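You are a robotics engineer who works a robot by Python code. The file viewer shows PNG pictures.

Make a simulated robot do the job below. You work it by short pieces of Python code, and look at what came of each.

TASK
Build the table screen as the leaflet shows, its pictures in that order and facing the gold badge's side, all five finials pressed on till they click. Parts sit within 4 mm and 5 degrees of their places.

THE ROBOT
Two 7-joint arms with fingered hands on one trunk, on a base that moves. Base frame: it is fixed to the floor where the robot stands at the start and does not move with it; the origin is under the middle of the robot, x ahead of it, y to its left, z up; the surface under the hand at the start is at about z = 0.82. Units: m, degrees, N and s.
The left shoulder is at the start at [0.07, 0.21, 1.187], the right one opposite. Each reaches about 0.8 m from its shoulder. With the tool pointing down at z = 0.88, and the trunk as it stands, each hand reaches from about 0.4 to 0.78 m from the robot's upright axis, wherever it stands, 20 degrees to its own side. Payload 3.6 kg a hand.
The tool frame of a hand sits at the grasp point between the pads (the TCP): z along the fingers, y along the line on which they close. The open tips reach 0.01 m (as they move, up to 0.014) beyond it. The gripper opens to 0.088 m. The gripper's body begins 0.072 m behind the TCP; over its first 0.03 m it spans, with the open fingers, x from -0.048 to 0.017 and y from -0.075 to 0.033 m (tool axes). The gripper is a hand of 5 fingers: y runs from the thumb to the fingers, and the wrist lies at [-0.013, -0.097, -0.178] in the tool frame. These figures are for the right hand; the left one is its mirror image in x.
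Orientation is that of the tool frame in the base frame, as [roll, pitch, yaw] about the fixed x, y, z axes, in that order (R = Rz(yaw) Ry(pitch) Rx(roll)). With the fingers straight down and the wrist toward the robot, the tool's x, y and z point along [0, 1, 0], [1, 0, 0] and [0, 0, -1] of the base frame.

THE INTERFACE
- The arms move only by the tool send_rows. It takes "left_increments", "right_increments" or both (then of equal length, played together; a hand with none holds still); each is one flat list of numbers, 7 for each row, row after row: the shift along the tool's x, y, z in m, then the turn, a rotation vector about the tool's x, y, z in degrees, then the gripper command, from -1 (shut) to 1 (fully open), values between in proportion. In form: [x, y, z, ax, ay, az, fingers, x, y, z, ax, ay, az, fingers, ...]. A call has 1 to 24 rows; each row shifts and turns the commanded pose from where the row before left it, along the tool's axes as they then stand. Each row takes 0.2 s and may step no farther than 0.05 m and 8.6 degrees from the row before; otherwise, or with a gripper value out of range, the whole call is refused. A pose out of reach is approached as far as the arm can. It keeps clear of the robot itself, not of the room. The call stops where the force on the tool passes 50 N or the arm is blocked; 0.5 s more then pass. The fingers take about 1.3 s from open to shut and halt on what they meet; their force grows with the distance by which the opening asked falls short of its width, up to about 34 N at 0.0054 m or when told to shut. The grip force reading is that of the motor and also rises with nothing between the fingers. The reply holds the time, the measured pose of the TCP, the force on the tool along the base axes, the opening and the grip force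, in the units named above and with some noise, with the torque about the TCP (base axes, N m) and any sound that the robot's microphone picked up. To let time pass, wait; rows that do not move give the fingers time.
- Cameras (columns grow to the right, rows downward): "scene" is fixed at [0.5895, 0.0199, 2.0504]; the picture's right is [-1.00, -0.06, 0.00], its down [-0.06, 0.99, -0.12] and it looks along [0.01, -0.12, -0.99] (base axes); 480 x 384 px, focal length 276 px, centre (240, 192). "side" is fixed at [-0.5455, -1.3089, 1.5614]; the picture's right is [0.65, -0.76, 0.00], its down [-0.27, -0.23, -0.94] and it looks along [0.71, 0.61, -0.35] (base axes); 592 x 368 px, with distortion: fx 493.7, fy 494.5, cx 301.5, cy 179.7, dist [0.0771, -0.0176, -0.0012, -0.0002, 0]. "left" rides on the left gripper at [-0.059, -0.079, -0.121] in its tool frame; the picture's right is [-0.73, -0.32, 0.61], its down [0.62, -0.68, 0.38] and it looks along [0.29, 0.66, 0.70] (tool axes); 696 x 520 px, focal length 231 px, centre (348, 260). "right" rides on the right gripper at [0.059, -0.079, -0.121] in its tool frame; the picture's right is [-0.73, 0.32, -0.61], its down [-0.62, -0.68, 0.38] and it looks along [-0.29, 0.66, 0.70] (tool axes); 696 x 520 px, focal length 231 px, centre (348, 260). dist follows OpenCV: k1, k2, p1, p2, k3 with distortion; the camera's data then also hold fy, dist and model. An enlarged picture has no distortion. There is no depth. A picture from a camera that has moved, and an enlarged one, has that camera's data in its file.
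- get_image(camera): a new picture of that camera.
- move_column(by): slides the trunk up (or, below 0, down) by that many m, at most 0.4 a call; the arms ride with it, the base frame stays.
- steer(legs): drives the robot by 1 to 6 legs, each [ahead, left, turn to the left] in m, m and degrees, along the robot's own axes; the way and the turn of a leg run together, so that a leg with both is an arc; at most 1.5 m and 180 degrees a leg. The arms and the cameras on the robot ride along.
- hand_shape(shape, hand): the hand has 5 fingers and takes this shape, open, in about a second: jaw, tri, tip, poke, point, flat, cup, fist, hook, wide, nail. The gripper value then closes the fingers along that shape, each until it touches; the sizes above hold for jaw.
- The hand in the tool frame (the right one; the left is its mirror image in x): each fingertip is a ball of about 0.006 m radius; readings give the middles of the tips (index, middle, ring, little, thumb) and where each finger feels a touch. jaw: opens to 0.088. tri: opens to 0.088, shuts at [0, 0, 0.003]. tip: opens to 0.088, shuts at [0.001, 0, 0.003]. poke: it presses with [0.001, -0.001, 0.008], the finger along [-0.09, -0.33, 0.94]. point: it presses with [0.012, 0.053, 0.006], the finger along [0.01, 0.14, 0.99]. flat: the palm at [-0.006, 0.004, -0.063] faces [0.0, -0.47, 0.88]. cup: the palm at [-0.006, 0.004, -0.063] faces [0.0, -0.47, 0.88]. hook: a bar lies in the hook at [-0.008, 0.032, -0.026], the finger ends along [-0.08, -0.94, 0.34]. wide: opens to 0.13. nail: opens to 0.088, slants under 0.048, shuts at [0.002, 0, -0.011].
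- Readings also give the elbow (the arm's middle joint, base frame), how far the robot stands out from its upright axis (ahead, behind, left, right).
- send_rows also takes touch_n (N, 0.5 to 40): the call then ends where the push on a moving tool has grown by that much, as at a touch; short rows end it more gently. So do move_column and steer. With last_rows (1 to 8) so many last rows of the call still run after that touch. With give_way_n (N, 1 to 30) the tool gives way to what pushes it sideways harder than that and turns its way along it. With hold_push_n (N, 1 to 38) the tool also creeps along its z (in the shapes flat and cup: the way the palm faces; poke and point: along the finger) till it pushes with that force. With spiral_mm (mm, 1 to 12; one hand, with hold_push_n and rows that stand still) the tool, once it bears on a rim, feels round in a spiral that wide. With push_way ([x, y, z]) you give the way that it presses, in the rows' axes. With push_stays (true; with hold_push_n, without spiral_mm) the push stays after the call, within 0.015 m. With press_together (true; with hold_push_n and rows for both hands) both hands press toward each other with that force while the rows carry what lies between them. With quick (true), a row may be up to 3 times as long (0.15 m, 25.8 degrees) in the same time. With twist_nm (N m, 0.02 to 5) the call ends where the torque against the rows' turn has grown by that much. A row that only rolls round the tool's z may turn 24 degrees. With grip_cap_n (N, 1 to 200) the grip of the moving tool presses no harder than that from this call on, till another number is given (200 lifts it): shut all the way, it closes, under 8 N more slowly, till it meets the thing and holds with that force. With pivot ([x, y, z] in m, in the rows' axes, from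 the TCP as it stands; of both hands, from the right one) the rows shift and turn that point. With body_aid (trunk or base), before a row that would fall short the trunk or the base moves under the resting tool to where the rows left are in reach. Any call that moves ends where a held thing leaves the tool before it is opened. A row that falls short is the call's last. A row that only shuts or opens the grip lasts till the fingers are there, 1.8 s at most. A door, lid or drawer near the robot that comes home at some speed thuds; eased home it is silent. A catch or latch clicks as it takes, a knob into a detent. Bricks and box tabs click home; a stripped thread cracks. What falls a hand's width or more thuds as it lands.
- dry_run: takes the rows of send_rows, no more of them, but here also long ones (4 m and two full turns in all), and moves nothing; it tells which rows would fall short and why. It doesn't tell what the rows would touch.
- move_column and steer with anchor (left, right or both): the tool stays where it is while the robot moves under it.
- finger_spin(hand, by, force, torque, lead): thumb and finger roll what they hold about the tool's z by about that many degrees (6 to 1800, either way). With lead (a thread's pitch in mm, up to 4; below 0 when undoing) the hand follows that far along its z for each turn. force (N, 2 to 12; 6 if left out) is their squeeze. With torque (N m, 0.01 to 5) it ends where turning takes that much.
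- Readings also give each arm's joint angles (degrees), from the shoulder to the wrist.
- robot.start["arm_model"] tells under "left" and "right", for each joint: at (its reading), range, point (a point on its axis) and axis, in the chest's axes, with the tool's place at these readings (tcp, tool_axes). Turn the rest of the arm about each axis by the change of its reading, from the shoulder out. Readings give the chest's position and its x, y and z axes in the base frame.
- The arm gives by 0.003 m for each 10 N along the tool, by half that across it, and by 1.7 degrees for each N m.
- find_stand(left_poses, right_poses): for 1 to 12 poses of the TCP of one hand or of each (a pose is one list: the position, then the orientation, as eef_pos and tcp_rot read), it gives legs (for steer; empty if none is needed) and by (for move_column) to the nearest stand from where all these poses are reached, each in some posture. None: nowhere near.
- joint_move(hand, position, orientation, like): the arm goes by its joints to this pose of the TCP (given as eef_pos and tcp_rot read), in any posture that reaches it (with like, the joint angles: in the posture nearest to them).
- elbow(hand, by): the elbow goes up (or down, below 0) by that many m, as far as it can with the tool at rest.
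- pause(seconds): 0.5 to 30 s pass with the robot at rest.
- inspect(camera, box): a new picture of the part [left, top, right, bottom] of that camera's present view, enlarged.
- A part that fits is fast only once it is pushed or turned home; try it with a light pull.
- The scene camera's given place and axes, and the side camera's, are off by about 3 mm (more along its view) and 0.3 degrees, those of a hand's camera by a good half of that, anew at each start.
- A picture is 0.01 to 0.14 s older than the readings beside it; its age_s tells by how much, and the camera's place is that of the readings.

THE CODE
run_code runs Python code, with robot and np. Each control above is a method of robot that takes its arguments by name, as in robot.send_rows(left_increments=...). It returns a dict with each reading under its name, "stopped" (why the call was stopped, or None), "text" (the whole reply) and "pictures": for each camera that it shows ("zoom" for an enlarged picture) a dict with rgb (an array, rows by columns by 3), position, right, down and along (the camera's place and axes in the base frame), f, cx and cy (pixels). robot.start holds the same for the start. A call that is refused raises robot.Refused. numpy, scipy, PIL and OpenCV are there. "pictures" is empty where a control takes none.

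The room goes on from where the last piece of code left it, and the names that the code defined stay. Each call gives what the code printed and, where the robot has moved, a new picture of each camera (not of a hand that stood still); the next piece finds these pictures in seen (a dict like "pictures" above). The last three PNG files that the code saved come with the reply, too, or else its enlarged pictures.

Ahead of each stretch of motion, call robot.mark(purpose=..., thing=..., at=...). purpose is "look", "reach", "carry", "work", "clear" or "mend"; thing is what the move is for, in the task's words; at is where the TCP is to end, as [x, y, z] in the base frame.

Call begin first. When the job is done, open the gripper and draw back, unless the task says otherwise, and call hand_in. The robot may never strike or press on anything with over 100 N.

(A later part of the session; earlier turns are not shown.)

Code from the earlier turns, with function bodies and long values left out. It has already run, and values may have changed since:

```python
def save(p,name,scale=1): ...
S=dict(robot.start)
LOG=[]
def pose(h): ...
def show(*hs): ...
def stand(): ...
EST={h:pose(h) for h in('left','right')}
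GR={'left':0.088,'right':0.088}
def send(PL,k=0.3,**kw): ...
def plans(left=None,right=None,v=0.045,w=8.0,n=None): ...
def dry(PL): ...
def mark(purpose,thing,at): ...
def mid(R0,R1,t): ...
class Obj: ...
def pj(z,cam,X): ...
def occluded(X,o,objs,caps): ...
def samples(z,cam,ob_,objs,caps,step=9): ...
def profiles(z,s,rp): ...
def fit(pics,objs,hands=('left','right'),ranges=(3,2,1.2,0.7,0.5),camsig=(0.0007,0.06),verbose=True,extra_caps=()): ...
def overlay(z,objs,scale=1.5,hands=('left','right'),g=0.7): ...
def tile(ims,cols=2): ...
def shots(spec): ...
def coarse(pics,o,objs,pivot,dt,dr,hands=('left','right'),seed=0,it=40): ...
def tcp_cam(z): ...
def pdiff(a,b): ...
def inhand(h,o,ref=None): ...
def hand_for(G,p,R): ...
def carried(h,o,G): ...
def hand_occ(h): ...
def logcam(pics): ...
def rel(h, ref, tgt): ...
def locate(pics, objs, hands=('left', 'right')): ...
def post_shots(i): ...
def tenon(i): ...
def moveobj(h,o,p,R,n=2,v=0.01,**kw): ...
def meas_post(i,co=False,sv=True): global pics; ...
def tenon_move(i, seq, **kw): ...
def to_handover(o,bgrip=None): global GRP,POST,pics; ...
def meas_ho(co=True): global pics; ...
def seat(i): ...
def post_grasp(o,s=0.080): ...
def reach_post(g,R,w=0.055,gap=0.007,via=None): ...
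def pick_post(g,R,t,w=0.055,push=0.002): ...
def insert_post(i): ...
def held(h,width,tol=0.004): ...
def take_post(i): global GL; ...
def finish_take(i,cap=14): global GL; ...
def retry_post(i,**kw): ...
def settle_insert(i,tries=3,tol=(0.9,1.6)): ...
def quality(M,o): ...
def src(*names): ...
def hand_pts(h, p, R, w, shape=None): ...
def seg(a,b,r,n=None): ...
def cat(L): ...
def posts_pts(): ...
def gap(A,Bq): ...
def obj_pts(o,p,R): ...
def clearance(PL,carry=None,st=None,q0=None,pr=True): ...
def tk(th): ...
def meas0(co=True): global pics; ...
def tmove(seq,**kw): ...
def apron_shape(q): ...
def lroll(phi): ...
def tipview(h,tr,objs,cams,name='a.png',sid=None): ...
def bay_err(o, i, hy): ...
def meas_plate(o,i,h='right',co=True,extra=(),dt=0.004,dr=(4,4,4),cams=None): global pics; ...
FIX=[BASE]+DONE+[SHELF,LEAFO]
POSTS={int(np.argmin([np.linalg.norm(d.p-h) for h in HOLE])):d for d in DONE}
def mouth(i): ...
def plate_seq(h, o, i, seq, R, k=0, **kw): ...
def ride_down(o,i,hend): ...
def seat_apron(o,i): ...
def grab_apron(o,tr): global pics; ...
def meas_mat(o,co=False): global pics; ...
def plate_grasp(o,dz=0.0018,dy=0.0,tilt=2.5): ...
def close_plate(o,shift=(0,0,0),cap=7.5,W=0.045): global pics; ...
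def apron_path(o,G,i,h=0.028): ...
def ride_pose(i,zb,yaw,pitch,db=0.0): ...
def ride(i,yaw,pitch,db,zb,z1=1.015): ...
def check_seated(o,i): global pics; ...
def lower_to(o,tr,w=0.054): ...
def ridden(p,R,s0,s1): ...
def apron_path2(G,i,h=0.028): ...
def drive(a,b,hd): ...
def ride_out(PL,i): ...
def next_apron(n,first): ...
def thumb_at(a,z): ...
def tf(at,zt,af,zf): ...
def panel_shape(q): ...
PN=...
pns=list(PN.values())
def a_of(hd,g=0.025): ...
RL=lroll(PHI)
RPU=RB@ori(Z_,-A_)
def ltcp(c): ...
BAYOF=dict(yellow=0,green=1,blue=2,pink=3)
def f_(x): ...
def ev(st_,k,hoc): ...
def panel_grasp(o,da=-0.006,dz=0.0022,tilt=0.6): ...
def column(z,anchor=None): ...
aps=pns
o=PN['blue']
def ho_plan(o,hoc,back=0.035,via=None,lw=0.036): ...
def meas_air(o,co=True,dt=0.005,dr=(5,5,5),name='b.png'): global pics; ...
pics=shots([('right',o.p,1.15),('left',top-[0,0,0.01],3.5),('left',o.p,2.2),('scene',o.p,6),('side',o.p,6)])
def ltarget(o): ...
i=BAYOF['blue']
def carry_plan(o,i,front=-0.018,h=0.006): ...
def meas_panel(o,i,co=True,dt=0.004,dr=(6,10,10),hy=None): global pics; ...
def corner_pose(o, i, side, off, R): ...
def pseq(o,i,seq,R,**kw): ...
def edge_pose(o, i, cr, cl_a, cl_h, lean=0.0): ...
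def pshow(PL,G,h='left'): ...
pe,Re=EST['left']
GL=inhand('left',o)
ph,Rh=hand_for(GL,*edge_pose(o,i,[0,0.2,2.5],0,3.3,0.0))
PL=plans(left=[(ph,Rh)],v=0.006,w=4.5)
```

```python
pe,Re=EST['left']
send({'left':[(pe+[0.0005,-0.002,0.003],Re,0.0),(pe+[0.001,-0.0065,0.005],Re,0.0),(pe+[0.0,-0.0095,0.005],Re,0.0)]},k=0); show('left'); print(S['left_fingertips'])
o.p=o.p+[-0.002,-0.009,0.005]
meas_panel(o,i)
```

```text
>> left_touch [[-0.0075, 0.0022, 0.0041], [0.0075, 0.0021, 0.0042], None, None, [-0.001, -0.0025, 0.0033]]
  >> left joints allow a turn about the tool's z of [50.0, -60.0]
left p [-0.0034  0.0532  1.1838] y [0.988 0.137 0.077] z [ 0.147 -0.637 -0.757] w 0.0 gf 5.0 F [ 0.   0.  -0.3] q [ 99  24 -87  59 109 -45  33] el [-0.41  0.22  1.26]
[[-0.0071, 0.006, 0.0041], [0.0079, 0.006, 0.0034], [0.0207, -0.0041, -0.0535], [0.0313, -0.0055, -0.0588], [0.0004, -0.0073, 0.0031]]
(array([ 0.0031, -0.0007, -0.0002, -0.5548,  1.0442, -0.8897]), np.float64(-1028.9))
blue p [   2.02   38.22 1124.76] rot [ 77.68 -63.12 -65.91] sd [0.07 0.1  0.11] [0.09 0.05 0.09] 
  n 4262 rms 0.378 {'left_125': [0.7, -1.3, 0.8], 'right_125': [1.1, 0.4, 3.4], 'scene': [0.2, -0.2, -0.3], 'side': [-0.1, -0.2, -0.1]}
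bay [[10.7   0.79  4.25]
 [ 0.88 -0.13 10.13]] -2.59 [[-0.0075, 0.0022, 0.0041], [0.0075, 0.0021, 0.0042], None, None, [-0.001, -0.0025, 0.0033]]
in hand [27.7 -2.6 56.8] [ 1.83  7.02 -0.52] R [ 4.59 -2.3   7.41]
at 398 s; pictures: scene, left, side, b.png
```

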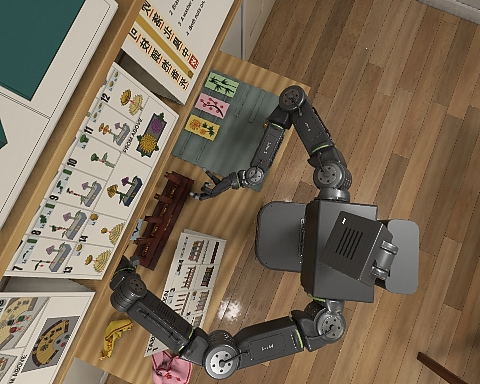

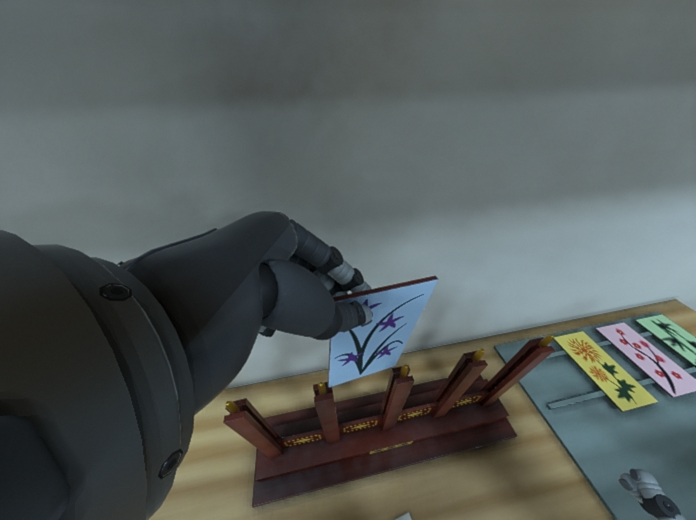

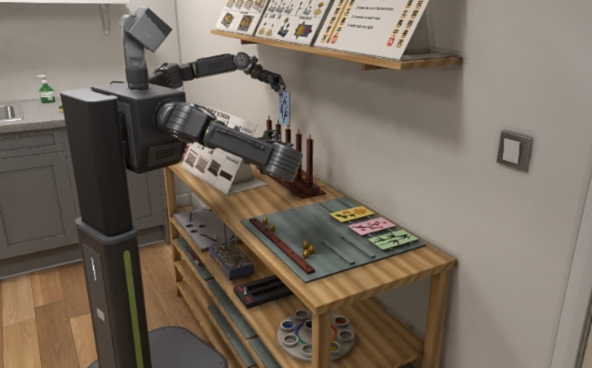

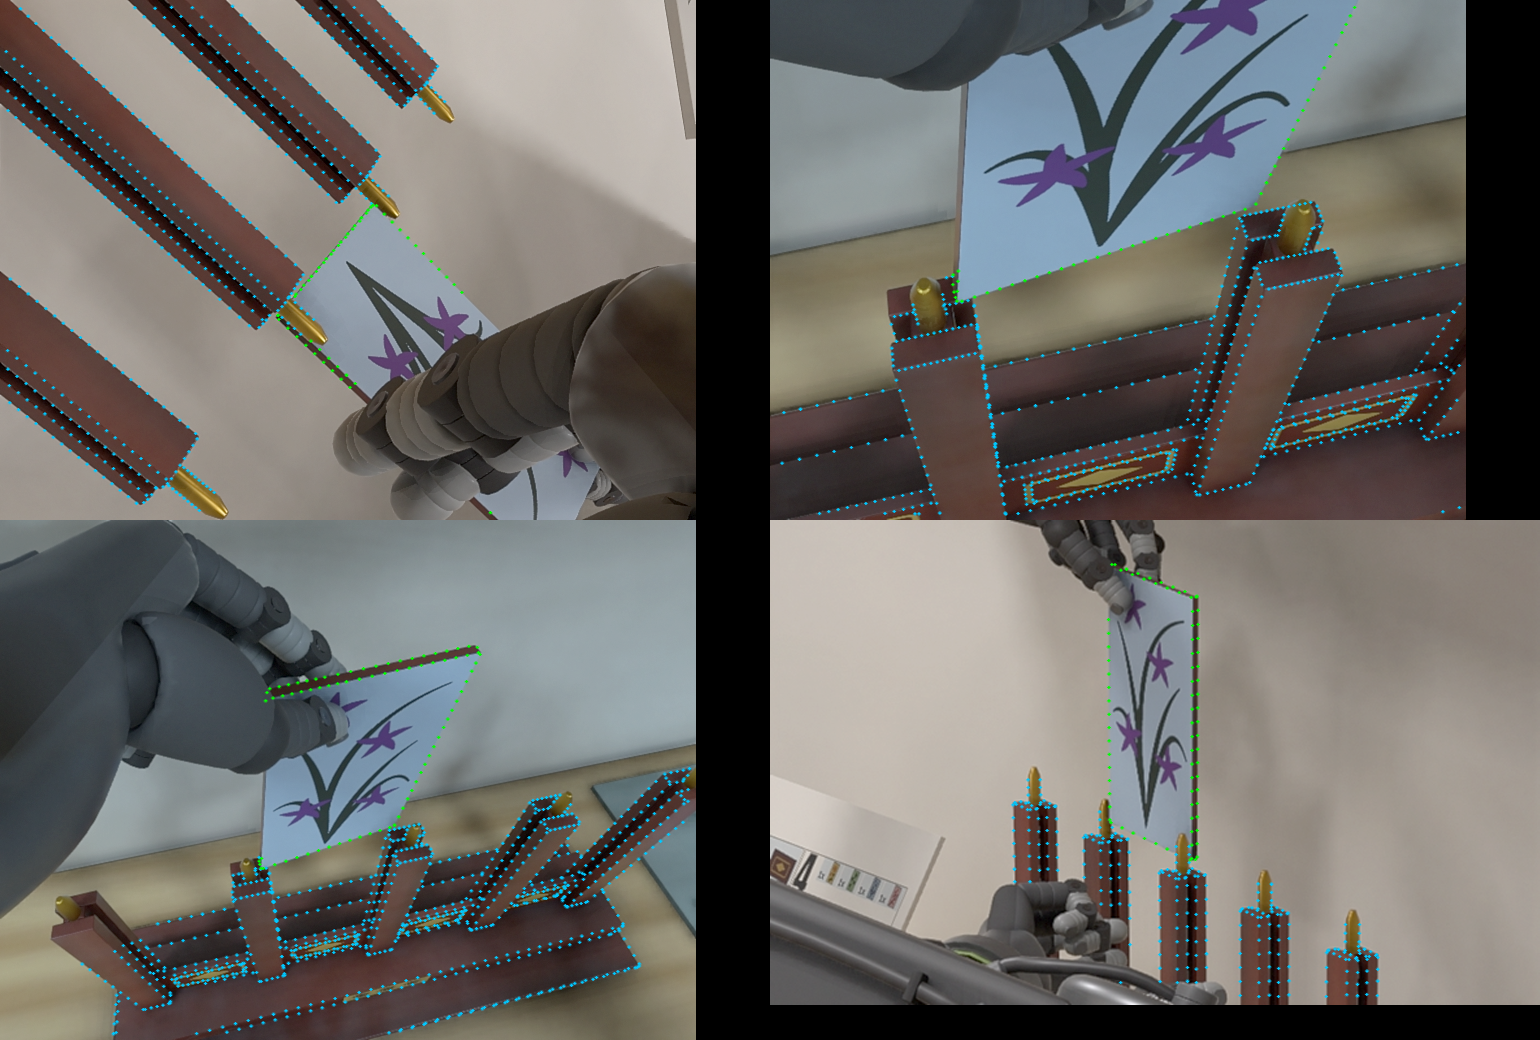

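```python
mark('carry','blue picture panel',[-0.001,0.064,1.07])
GL=inhand('left',o); ph,Rh=hand_for(GL,*edge_pose(o,i,[0,0.2,2.5],0,3.8,0.0))
PL=plans(left=[(ph,Rh)],v=0.006,w=3.5); clearance(PL,carry=('left',o,GL)); pshow(PL,GL); print(dry(PL)[:80])
send(PL,k=0); carried('left',o,GL); show('left'); print(S['left_fingertips'])
meas_panel(o,i)
```

```text
n 4 {'Ljm': (21, 3), 'Lshelf': (29, 0), 'Rjm': (8, 0), 'o-post': (1, 3)} {'left': [90, 17, -65, 44, 104, -60, 18]}
[[8.97, 0.58, 3.88], [0.81, -0.09, 9.03]] [-0.0027  0.0551  1.1843]
[[5.43, 0.29, 3.24], [0.59, -0.0, 6.89]] [-0.0023  0.058   1.1828]
[[1.77, 0.19, 2.71], [0.24, 0.1, 4.81]] [-0.0018  0.0609  1.1812]
[[-0.11, 0.22, 2.49], [0.01, 0.17, 3.8]] [-0.0016  0.0623  1.1804]
every row is in reach
  >> left_touch [[-0.0072, 0.0025, 0.0044], [0.0077, 0.0013, 0.0044], None, None, [0.0002, -0.0024, 0.0027]]
  >> left joints allow a turn about the tool's z of [30.0, -50.0]
left p [-0.0017  0.0634  1.1795] y [0.999 0.018 0.031] z [ 0.035 -0.694 -0.719] w 0.0 gf 4.8 F [-0.4  0.2 -0.3] q [ 95  20 -79  45 118 -55  16] el [-0.39  0.2   1.24]
[[-0.0071, 0.006, 0.0041], [0.0079, 0.006, 0.0034], [0.0207, -0.0041, -0.0535], [0.0313, -0.0055, -0.0588], [0.0004, -0.0073, 0.0031]]
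(array([ 0.0002,  0.0003, -0.0007, -0.7708, -0.4527, -0.1735]), np.float64(-1136.7))
blue p [  -0.64   42.39 1120.39] rot [ 69.58 -69.71 -69.41] sd [0.06 0.1  0.1 ] [0.09 0.04 0.08] 
  n 4233 rms 0.388 {'left_126': [-0.5, -1.1, -0.3], 'right_126': [1.2, 0.4, 3.4], 'scene': [0.1, -0.1, -0.3], 'side': [0.0, -0.1, -0.2]}
bay [[ 0.91 -1.13  2.42]
 [ 1.49 -1.18  2.66]] -0.44 [[-0.0072, 0.0025, 0.0044], [0.0077, 0.0013, 0.0044], None, None, [0.0002, -0.0024, 0.0027]]
in hand [27.1 -2.3 57.3] [2.16 6.1  0.37] R [ 0.17 -0.44 -0.35]
at 399 s; pictures: scene, left, side, b.png
```

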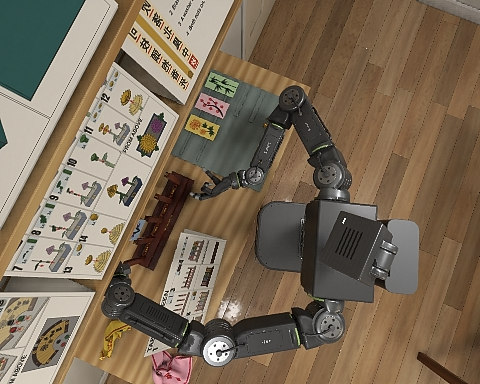

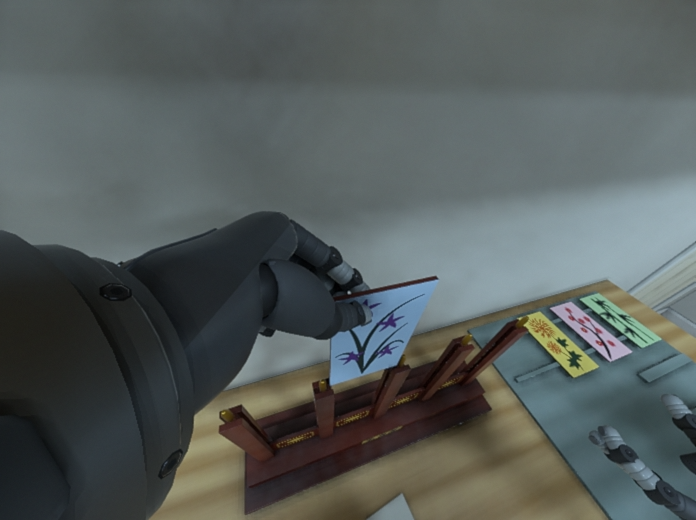

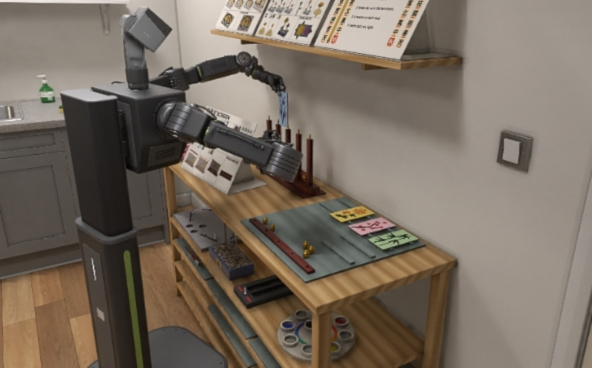

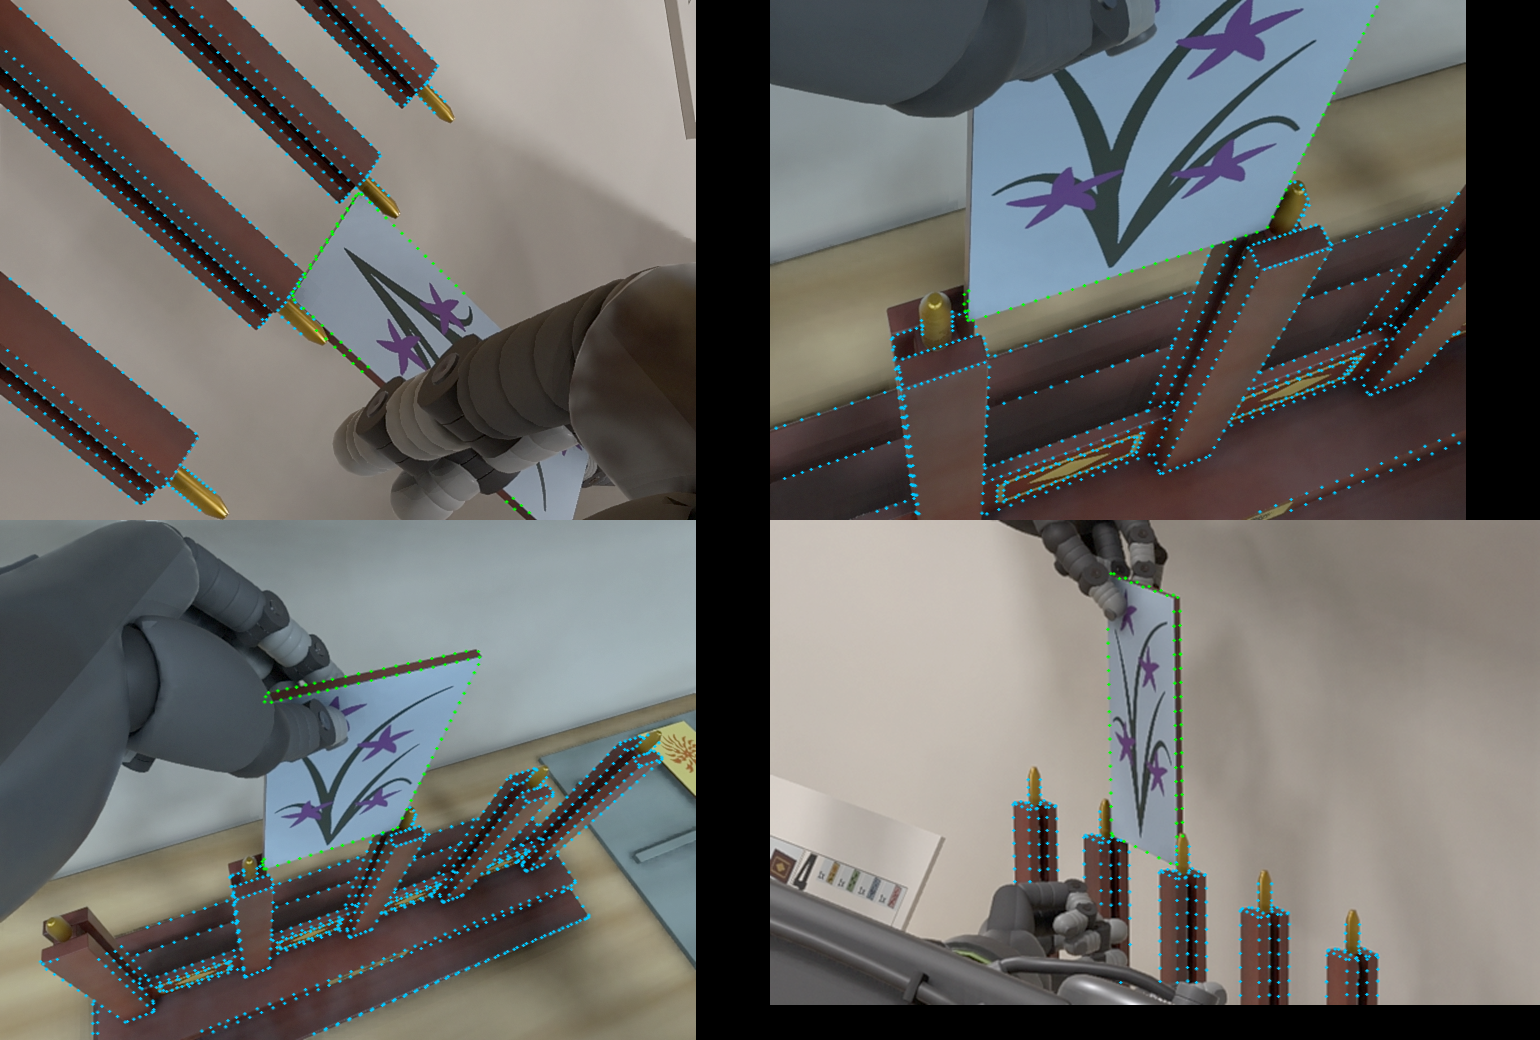

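```python
def eseq(o,i,seq,lean=0.0,dh=0.0,**kw):
    G=inhand('left',o); PL=[]
    for s in seq:
        a,b,h=(0,0,s) if np.isscalar(s) else s
        PL.append((*hand_for(G,*edge_pose(o,i,[a,b,h],a,h+dh,lean)),GR['left']))
    r=send({'left':PL},k=0,**kw); carried('left',o,G); return r
eseq(o,i,[2.2,1.2,-0.7,-3.0],lean=-0.3,dh=0.3); show('left'); print(S['left_fingertips'])
meas_panel(o,i,dr=(4,6,6))
```

```text
>> left_touch [[-0.0065, 0.0027, 0.0037], [0.0079, 0.0021, 0.0042], None, None, [0.0, -0.0024, 0.0026]]
  >> left joints allow a turn about the tool's z of [30.0, -50.0]
left p [-0.0036  0.0627  1.1754] y [0.999 0.021 0.031] z [ 0.038 -0.692 -0.721] w 0.0 gf 5.5 F [ 0.4 -0.5 -1.1] q [ 94  20 -79  47 117 -54  17] el [-0.4   0.21  1.24]
[[-0.0071, 0.006, 0.0041], [0.0079, 0.006, 0.0034], [0.0207, -0.0041, -0.0535], [0.0313, -0.0055, -0.0588], [0.0004, -0.0073, 0.0031]]
(array([-0.001 , -0.0009,  0.0004,  0.0946, -0.1465, -0.3206]), np.float64(-1119.8))
blue p [  -2.57   42.81 1115.24] rot [ 69.58 -69.71 -69.53] sd [0.06 0.09 0.1 ] [0.09 0.04 0.08] 
  n 4177 rms 0.387 {'left_127': [-1.7, -0.5, -0.6], 'right_127': [1.1, 0.4, 3.4], 'scene': [0.1, -0.1, -0.3], 'side': [0.0, -0.1, -0.2]}
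bay [[-1.1  -0.62 -2.78]
 [-0.43 -0.66 -2.44]] -0.42 [[-0.0065, 0.0027, 0.0037], [0.0079, 0.0021, 0.0042], None, None, [0.0, -0.0024, 0.0026]]
in hand [27.1 -2.4 57.4] [2.19 6.11 0.36] R [ 0.25 -0.42 -0.42]
at 400 s; pictures: scene, left, side, b.png
```

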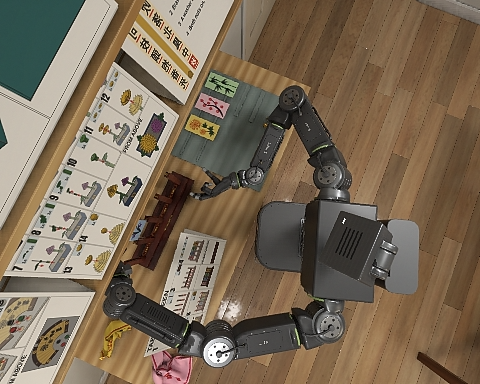

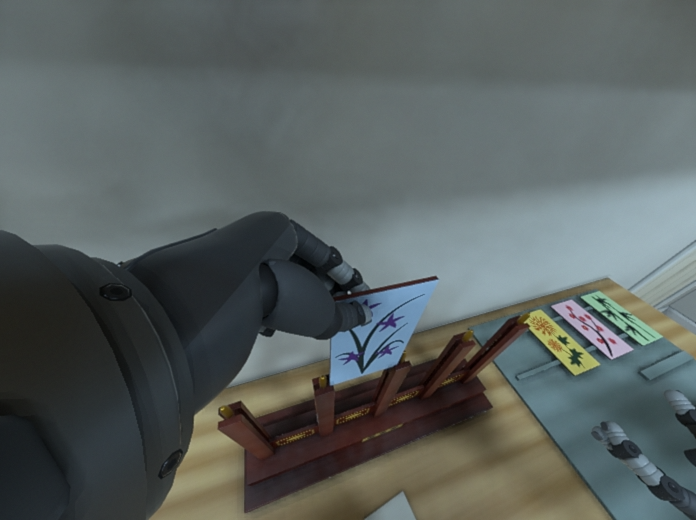

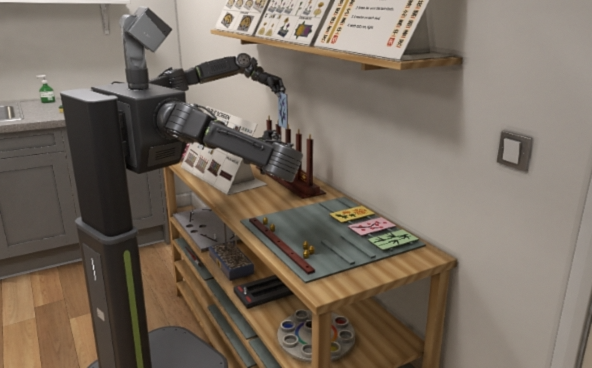

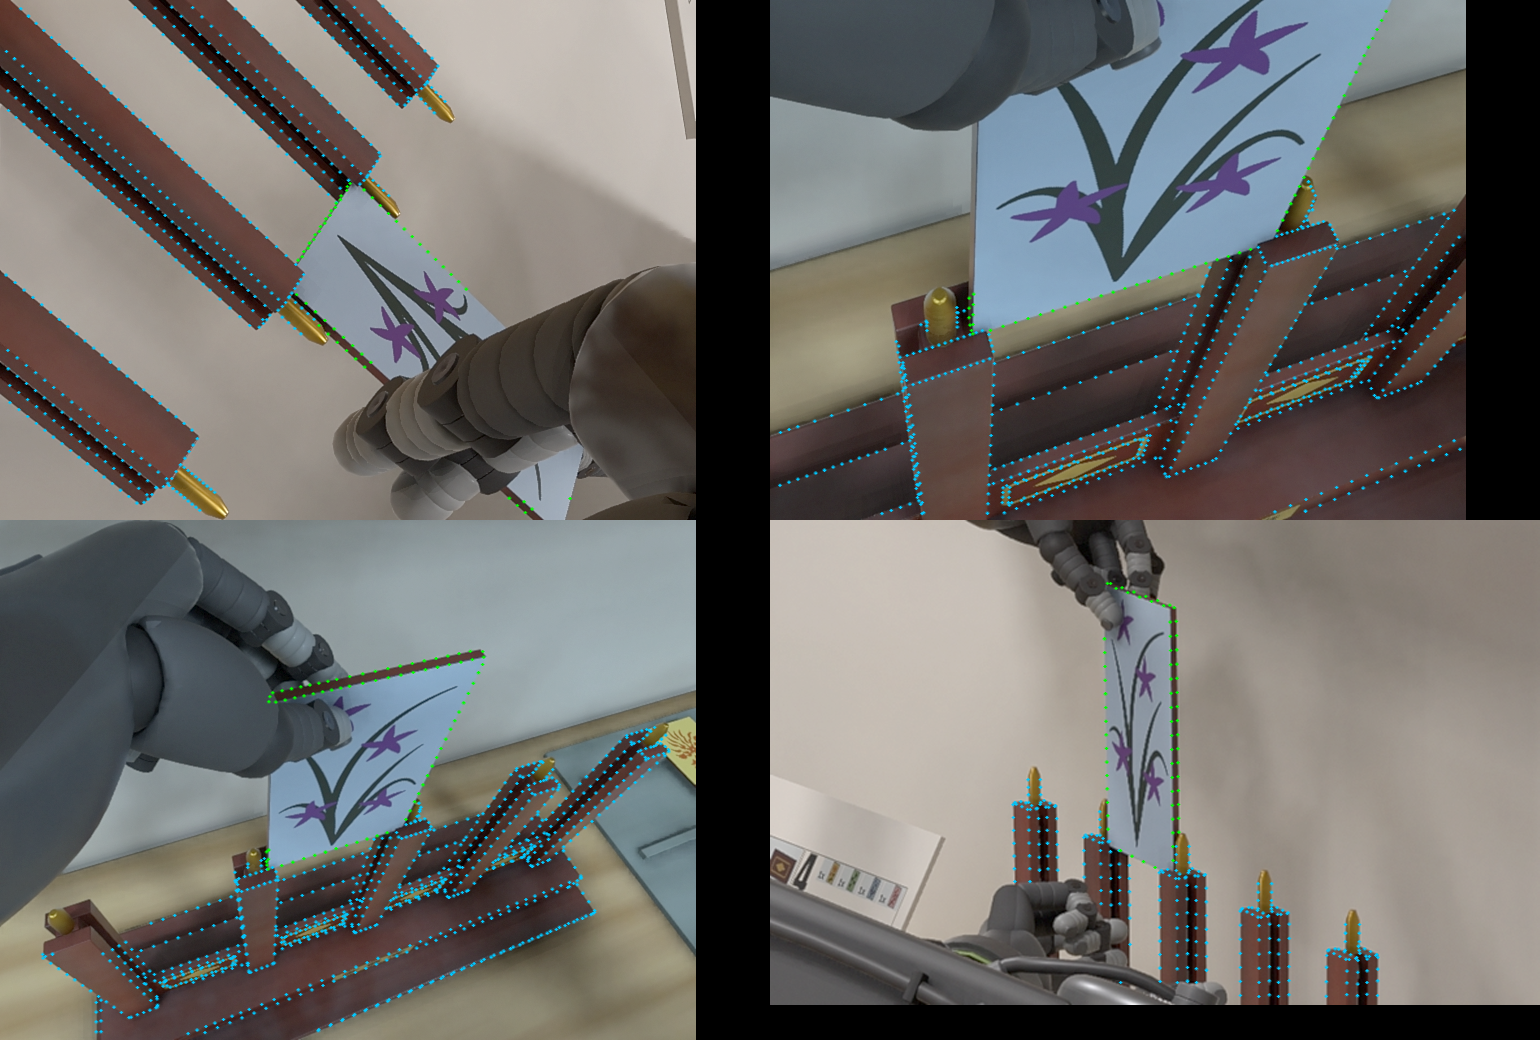

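```python
print(POSTS[3].shape(POSTS[3].par))
def post_gap(hp,ks=range(5)):
    P,r=hp; out=[]
    for k in ks:
        X=(P-POSTS[k].p)@POSTS[k].R; m=9
        for kind,lo,hi in POSTS[k].shape(POSTS[k].par):
            d=np.linalg.norm(np.maximum(np.maximum(lo-X,X-hi),0),axis=1)-r; j=d.argmin()
            if d[j]<m: m=d[j]; jj=j; kk=kind
        out.append((round(m*1000,1),k,int(jj//6),kk))
    return min(out)
GL=inhand('left',o)
for h in(-90,-100,-105,-110,-115,-120,-125):
    ph,Rh=hand_for(GL,*edge_pose(o,i,[0,0,h],0,h,0)); print(h,ph.round(4),post_gap(hand_pts('left',ph,Rh,0.003)),post_gap(hand_pts('left',ph,Rh,0.025)))
```

```text
[('box', array([-0.0088, -0.0099,  0.    ]), array([-0.0027,  0.0099,  0.1894])), ('box', array([ 0.0027, -0.0099,  0.    ]), array([0.0088, 0.0099, 0.1894])), ('occ', array([-0.0027, -0.005 ,  0.    ]), array([0.0027, 0.005 , 0.1894])), ('box', array([-0.0066, -0.0066, -0.0257]), array([0.0066, 0.0066, 0.    ])), ('cyl', array([-0.0034, -0.0034,  0.1894]), array([0.0034, 0.0034, 0.2049]))]
-90 [-0.0012  0.0646  1.0875] (np.float64(17.9), 3, 2, 'cyl') (np.float64(21.8), 3, 2, 'cyl')
-100 [-0.0012  0.0646  1.0775] (np.float64(11.8), 3, 2, 'cyl') (np.float64(16.6), 3, 2, 'cyl')
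-105 [-0.0012  0.0646  1.0725] (np.float64(9.6), 3, 2, 'cyl') (np.float64(15.2), 3, 2, 'cyl')
-110 [-0.0012  0.0646  1.0675] (np.float64(7.7), 3, 2, 'cyl') (np.float64(12.6), 3, 2, 'box')
-115 [-0.0012  0.0646  1.0625] (np.float64(6.3), 3, 2, 'box') (np.float64(9.4), 3, 2, 'box')
-120 [-0.0012  0.0646  1.0575] (np.float64(3.6), 3, 2, 'box') (np.float64(7.2), 3, 2, 'box')
-125 [-0.0012  0.0646  1.0525] (np.float64(0.1), 3, 2, 'box') (np.float64(6.5), 3, 2, 'box')
at 400 s; pictures: none, as the robot has not moved
```

```python
SEQ=[-7,-15,-27,-42,-58,-74,-89,-102,-112,-118]
G=inhand('left',o); PL={'left':[(*hand_for(G,*edge_pose(o,i,[0,0,h],0,h,0)),0.0) for h in SEQ]}; clearance(PL); print(dry(PL)[:100])
eseq(o,i,SEQ); show('left'); print(S['left_fingertips'])
meas_panel(o,i,dr=(2,2,2))
```

```text
n 10 {'Ljm': (23, 1), 'Lleaf': (30, 9), 'Lpost': (7, 9), 'Lshelf': (40, 0), 'Rjm': (8, 0)} {'left': [75, 17, -58, 47, 96, -54, 13]}
every row is in reach
  >> left_touch [[-0.0064, 0.0006, 0.0037], [0.008, 0.0022, 0.0027], None, None, [0.0011, -0.0019, 0.0034]]
  >> left joints allow a turn about the tool's z of [20.0, -60.0]
left p [-0.0007  0.0631  1.0587] y [0.999 0.028 0.024] z [ 0.037 -0.697 -0.717] w 0.0 gf 4.9 F [-0.7  0.3  0.1] q [ 83  21 -80  49 117 -46  10] el [-0.4   0.21  1.17]
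[[-0.0071, 0.006, 0.0041], [0.0079, 0.006, 0.0034], [0.0207, -0.0041, -0.0535], [0.0313, -0.0055, -0.0588], [0.0003, -0.0068, 0.0032]]
(array([-0.0005, -0.0004, -0.0003,  0.875 , -0.1225, -0.738 ]), np.float64(-951.4))
blue p [ -2.07  44.52 999.21] rot [ 69.7  -69.46 -70.36] sd [0.08 0.24 0.11] [0.22 0.05 0.15] 
  n 3427 rms 0.4 {'left_128': [-0.1, -0.3, -0.2], 'right_128': [0.8, 0.6, 3.6], 'scene': [0.1, -0.2, -0.1], 'side': [0.0, -0.2, -0.2]}
bay [[  -1.07    1.89 -119.22]
 [   0.03    1.83 -118.05]] -0.15 [[-0.0064, 0.0006, 0.0037], [0.008, 0.0022, 0.0027], None, None, [0.0011, -0.0019, 0.0034]]
in hand [27.9 -2.4 57.2] [2.49 7.03 1.07] R [ 0.87 -0.16 -0.74]
at 403 s; pictures: scene, left, side, b.png
```

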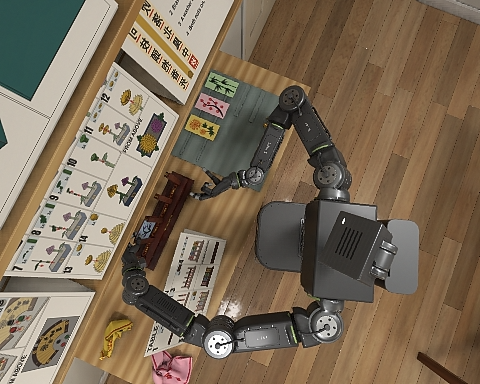

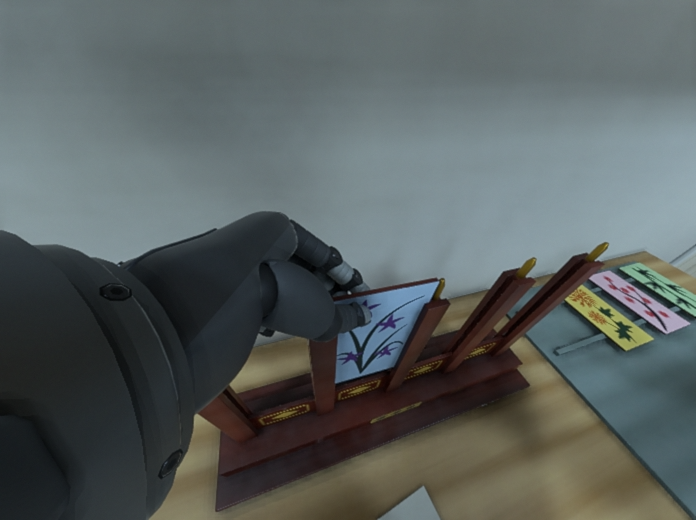

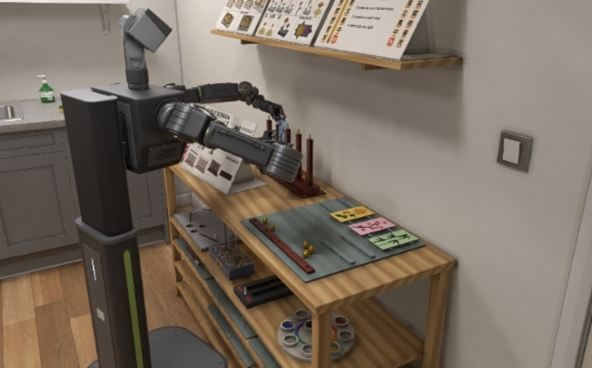

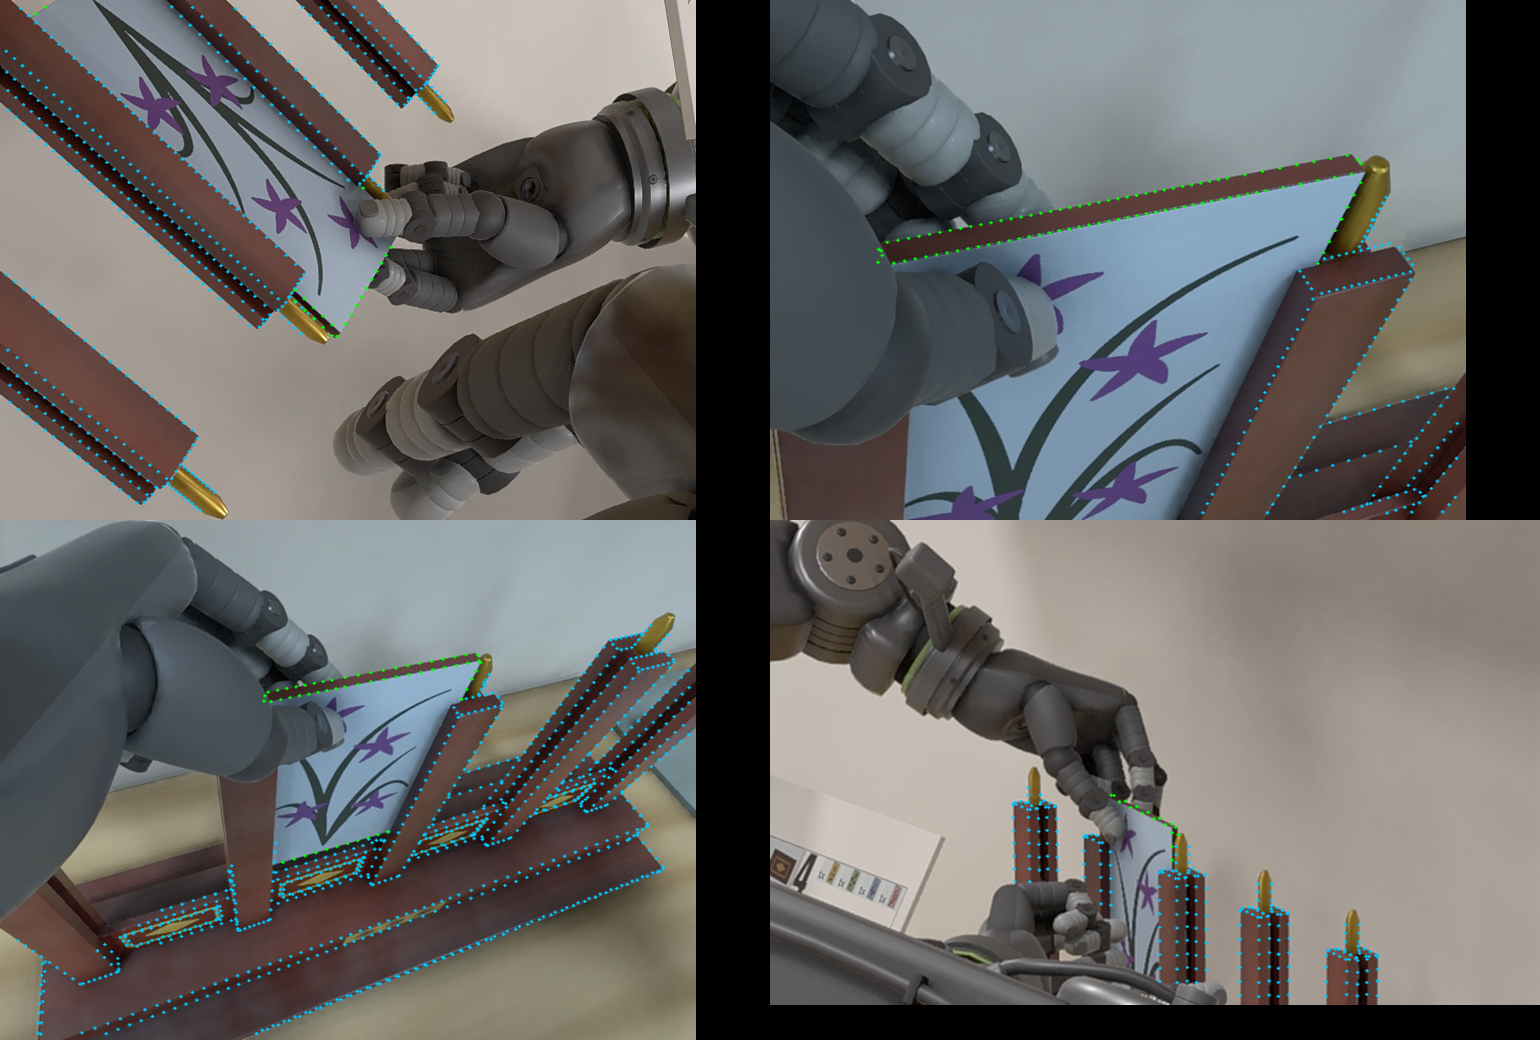

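```python
def release_panel(o,i,end,Rend=None):
    p,R=EST['left']; Rend=RL if Rend is None else Rend
    mark('clear',o.name+' picture panel',end)
    PL=plans(left=[(p-R[:,2]*0.02+[0,0,0.012],R,0.036),(end,Rend,0.036)],v=0.035,w=6)
    PL['left']=[(p,R,0.03)]+PL['left']; clearance(PL); t=dry(PL); assert t.startswith('every row'),t
    send(PL); show('left')
def check_panel(o,i):
    global pics
    o.p=mouth(i)+[0,0,-0.1447+o.par[1]]; o.R=RPU.copy(); o.st=0.003; o.sr=1; m=mouth(i)
    pics=shots([('right',o.p,2.5),('left',o.p,2.5),('side',o.p,6),('scene',o.p,6)]); ob=FIX+[o]; locate(pics,ob); fit(pics,ob,ranges=(3,2,1.2,0.7,0.5)); print('bay',*bay_err(o,i,o.par[1]))
    save(tile([overlay(z,ob,1.0 if z['cam'] in('left','right') else 1.3) for z in pics]),'b.png')
release_panel(o,i,np.array([-0.07,0.06,1.15]))
check_panel(o,i)
```

```text
n 6 {'Ljm': (23, 5), 'Lleaf': (35, 0), 'Lpost': (9, 1), 'Rjm': (8, 0)} {'left': [87, 32, -70, 74, 97, -58, 34]}
  >> left joints allow a turn about the tool's z of [60.0, -70.0]
left p [-0.0713  0.0598  1.1486] y [ 1.     0.003 -0.003] z [-0.    -0.62  -0.785] w 0.0363 gf 0.1 F [-0.3 -0.5 -0.3] q [ 97  35 -87  75 110 -49  31] el [-0.45  0.27  1.24]
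blue p [ -1.9   43.43 973.19] rot [ 69.42 -69.24 -69.14] sd [0.14 0.6  0.16] [0.43 0.08 0.34] 
  n 2589 rms 0.379 {'left_129': [-0.1, -1.0, 0.1], 'right_129': [1.4, 0.5, 3.3], 'scene': [0.1, -0.2, -0.2], 'side': [0.0, 0.1, -0.2]}
bay [[  -0.41   -0.28 -144.68]
 [  -0.39   -0.32 -144.66]] -0.12
at 406 s; pictures: scene, left, side, b.png
```

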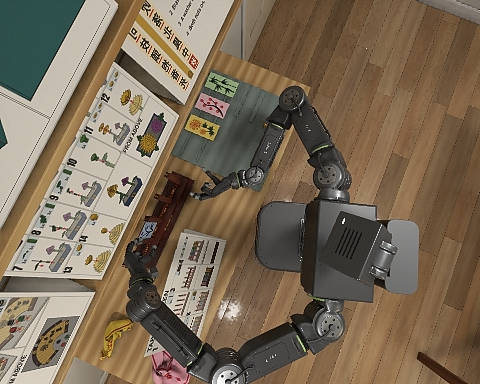

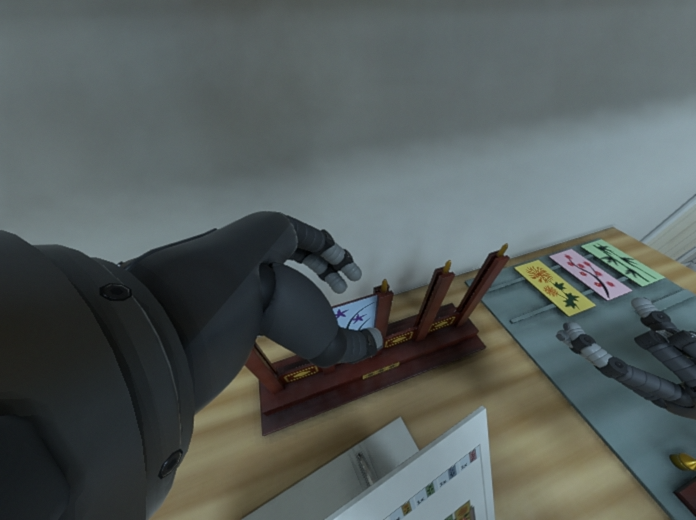

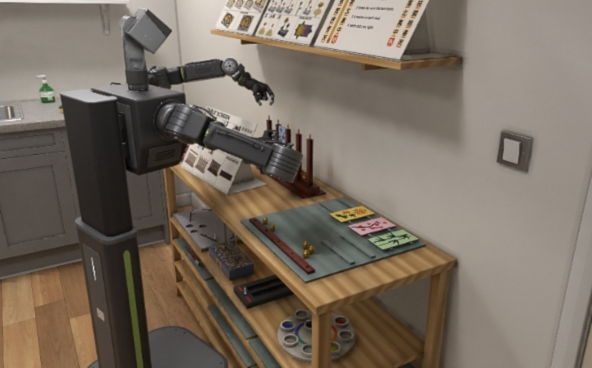

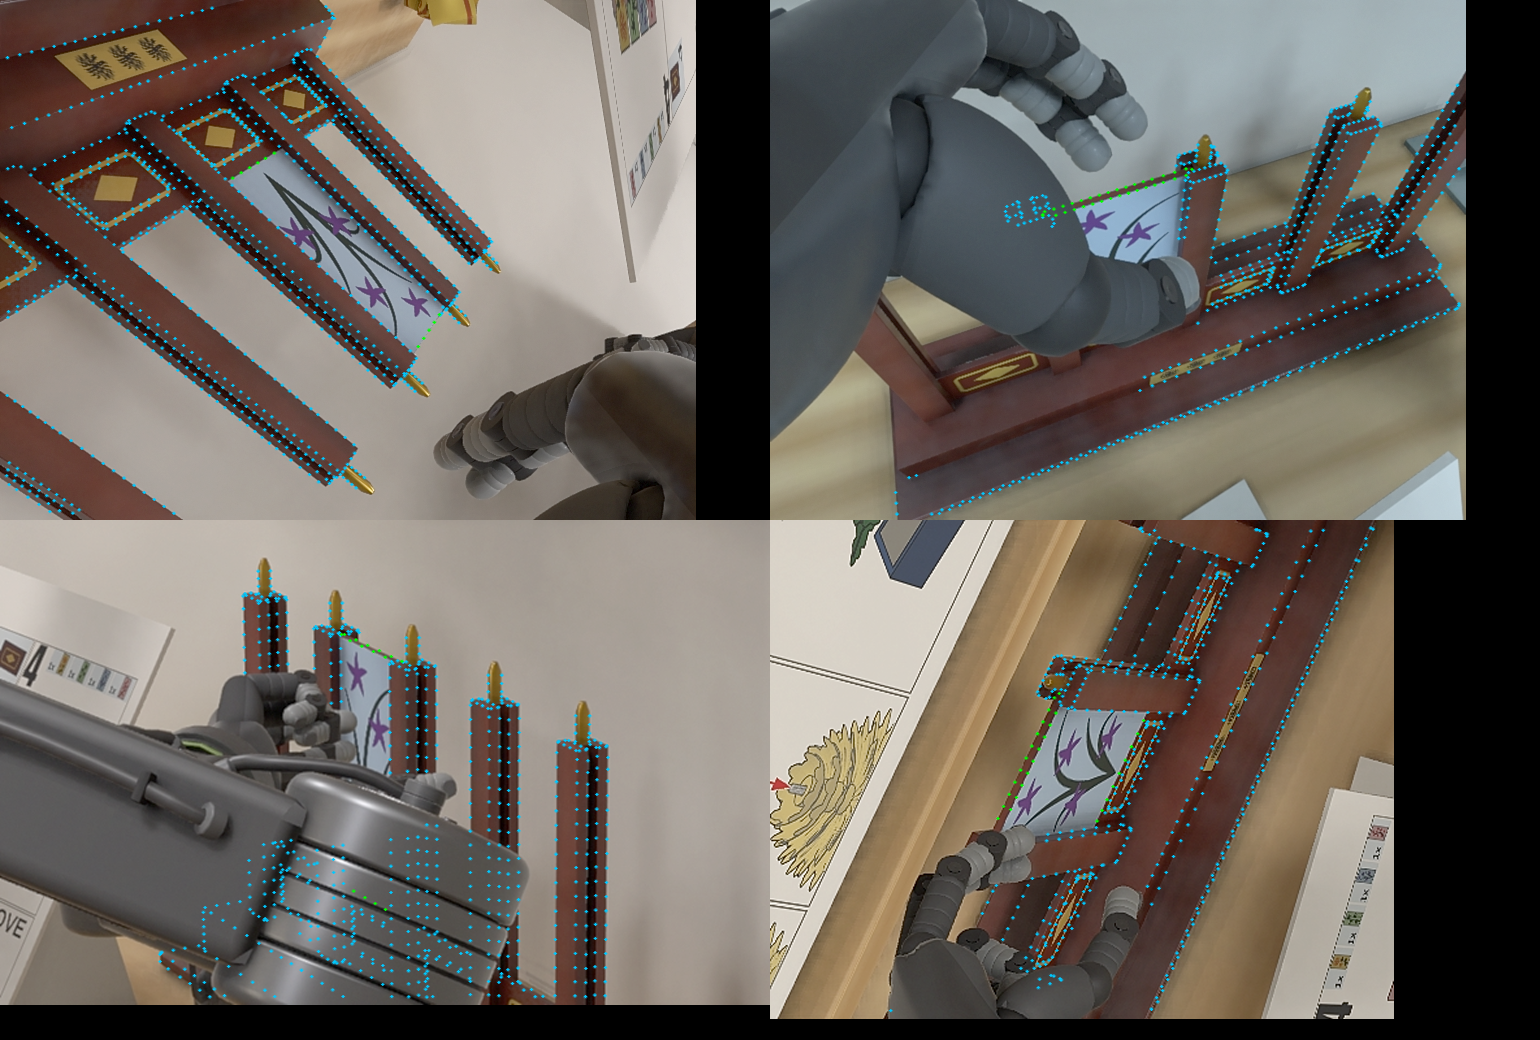

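```python
def seated(o):
    o.st=None; FIX.append(o); pns.remove(o)
seated(o); print([q.name for q in aps])
zc=stand()[3]
for st_ in [stand(),(-0.66,-0.25,20,zc),(-0.66,-0.29,20,zc),(-0.66,-0.29,16,zc),(-0.66,-0.33,20,zc)]:
    print(np.round(st_,3),ev(st_,'yellow',np.array([-0.08,st_[1]-0.0,1.065])))
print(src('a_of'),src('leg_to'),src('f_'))
```

```text
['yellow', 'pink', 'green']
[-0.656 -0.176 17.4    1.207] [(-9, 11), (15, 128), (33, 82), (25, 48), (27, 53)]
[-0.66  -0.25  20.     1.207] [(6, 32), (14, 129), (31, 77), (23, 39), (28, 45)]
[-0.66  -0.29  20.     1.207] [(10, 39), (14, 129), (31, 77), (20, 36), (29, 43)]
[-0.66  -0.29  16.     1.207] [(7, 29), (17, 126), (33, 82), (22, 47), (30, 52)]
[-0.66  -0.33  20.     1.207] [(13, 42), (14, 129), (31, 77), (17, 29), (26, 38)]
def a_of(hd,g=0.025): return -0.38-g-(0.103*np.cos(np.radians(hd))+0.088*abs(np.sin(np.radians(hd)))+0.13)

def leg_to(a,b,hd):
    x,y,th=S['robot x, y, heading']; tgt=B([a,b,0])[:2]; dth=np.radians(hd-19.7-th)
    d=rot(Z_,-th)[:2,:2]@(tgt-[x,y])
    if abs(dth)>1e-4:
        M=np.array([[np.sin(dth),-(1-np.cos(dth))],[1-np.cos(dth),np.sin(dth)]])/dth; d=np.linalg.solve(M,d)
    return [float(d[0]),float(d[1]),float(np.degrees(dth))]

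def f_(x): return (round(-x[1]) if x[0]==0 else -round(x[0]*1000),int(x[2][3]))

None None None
at 406 s; pictures: none, as the robot has not moved
```

```python
o=PN['yellow']; i=BAYOF['yellow']; gp,Rp=panel_grasp(o)
mark('reach','yellow picture panel',gp)
drive(-0.66,-0.29,20); show()
def pick_plan(o):
    gp,Rp=panel_grasp(o); p0,R0=EST['right']; gp=gp+[-0.002,-0.001,0.001]
    return [((p0+gp)/2+[-0.01,-0.02,0.03],mid(R0,Rp,0.55),0.088),(gp+[0,0,0.07],Rp),(gp+[0,0,0.028],Rp)]
PL=plans(right=pick_plan(o)); clearance(PL); print(dry(PL)[:300])
```

```text
stand [-0.6611 -0.2947 20.4     1.205 ]
left p [-0.0864 -0.0265  1.15  ] y [ 0.999  0.045 -0.   ] z [ 0.028 -0.615 -0.788] w 0.0363 gf 0.0 F [-0.1 -0.3 -0.5] q [ 97  35 -87  75 110 -49  31] el [-0.47  0.16  1.24]
right p [-0.1241 -0.2873  1.0581] y [-0.047  0.999 -0.005] z [ 0.999  0.047 -0.002] w 0.0865 gf 0.0 F [0.4 0.7 1.2] q [ 54  67 -83 137 -34 -52   9] el [-0.32 -0.68  1.12]
n 14 {'Ljm': (24, 13), 'Rjm': (7, 0), 'Rtable': (28, 13), 'Rwall': (46, 13)} {'right': [62, 50, -68, 48, 115, -71, -85]}
every row is in reach
at 408 s; pictures: scene, right, left, side
```

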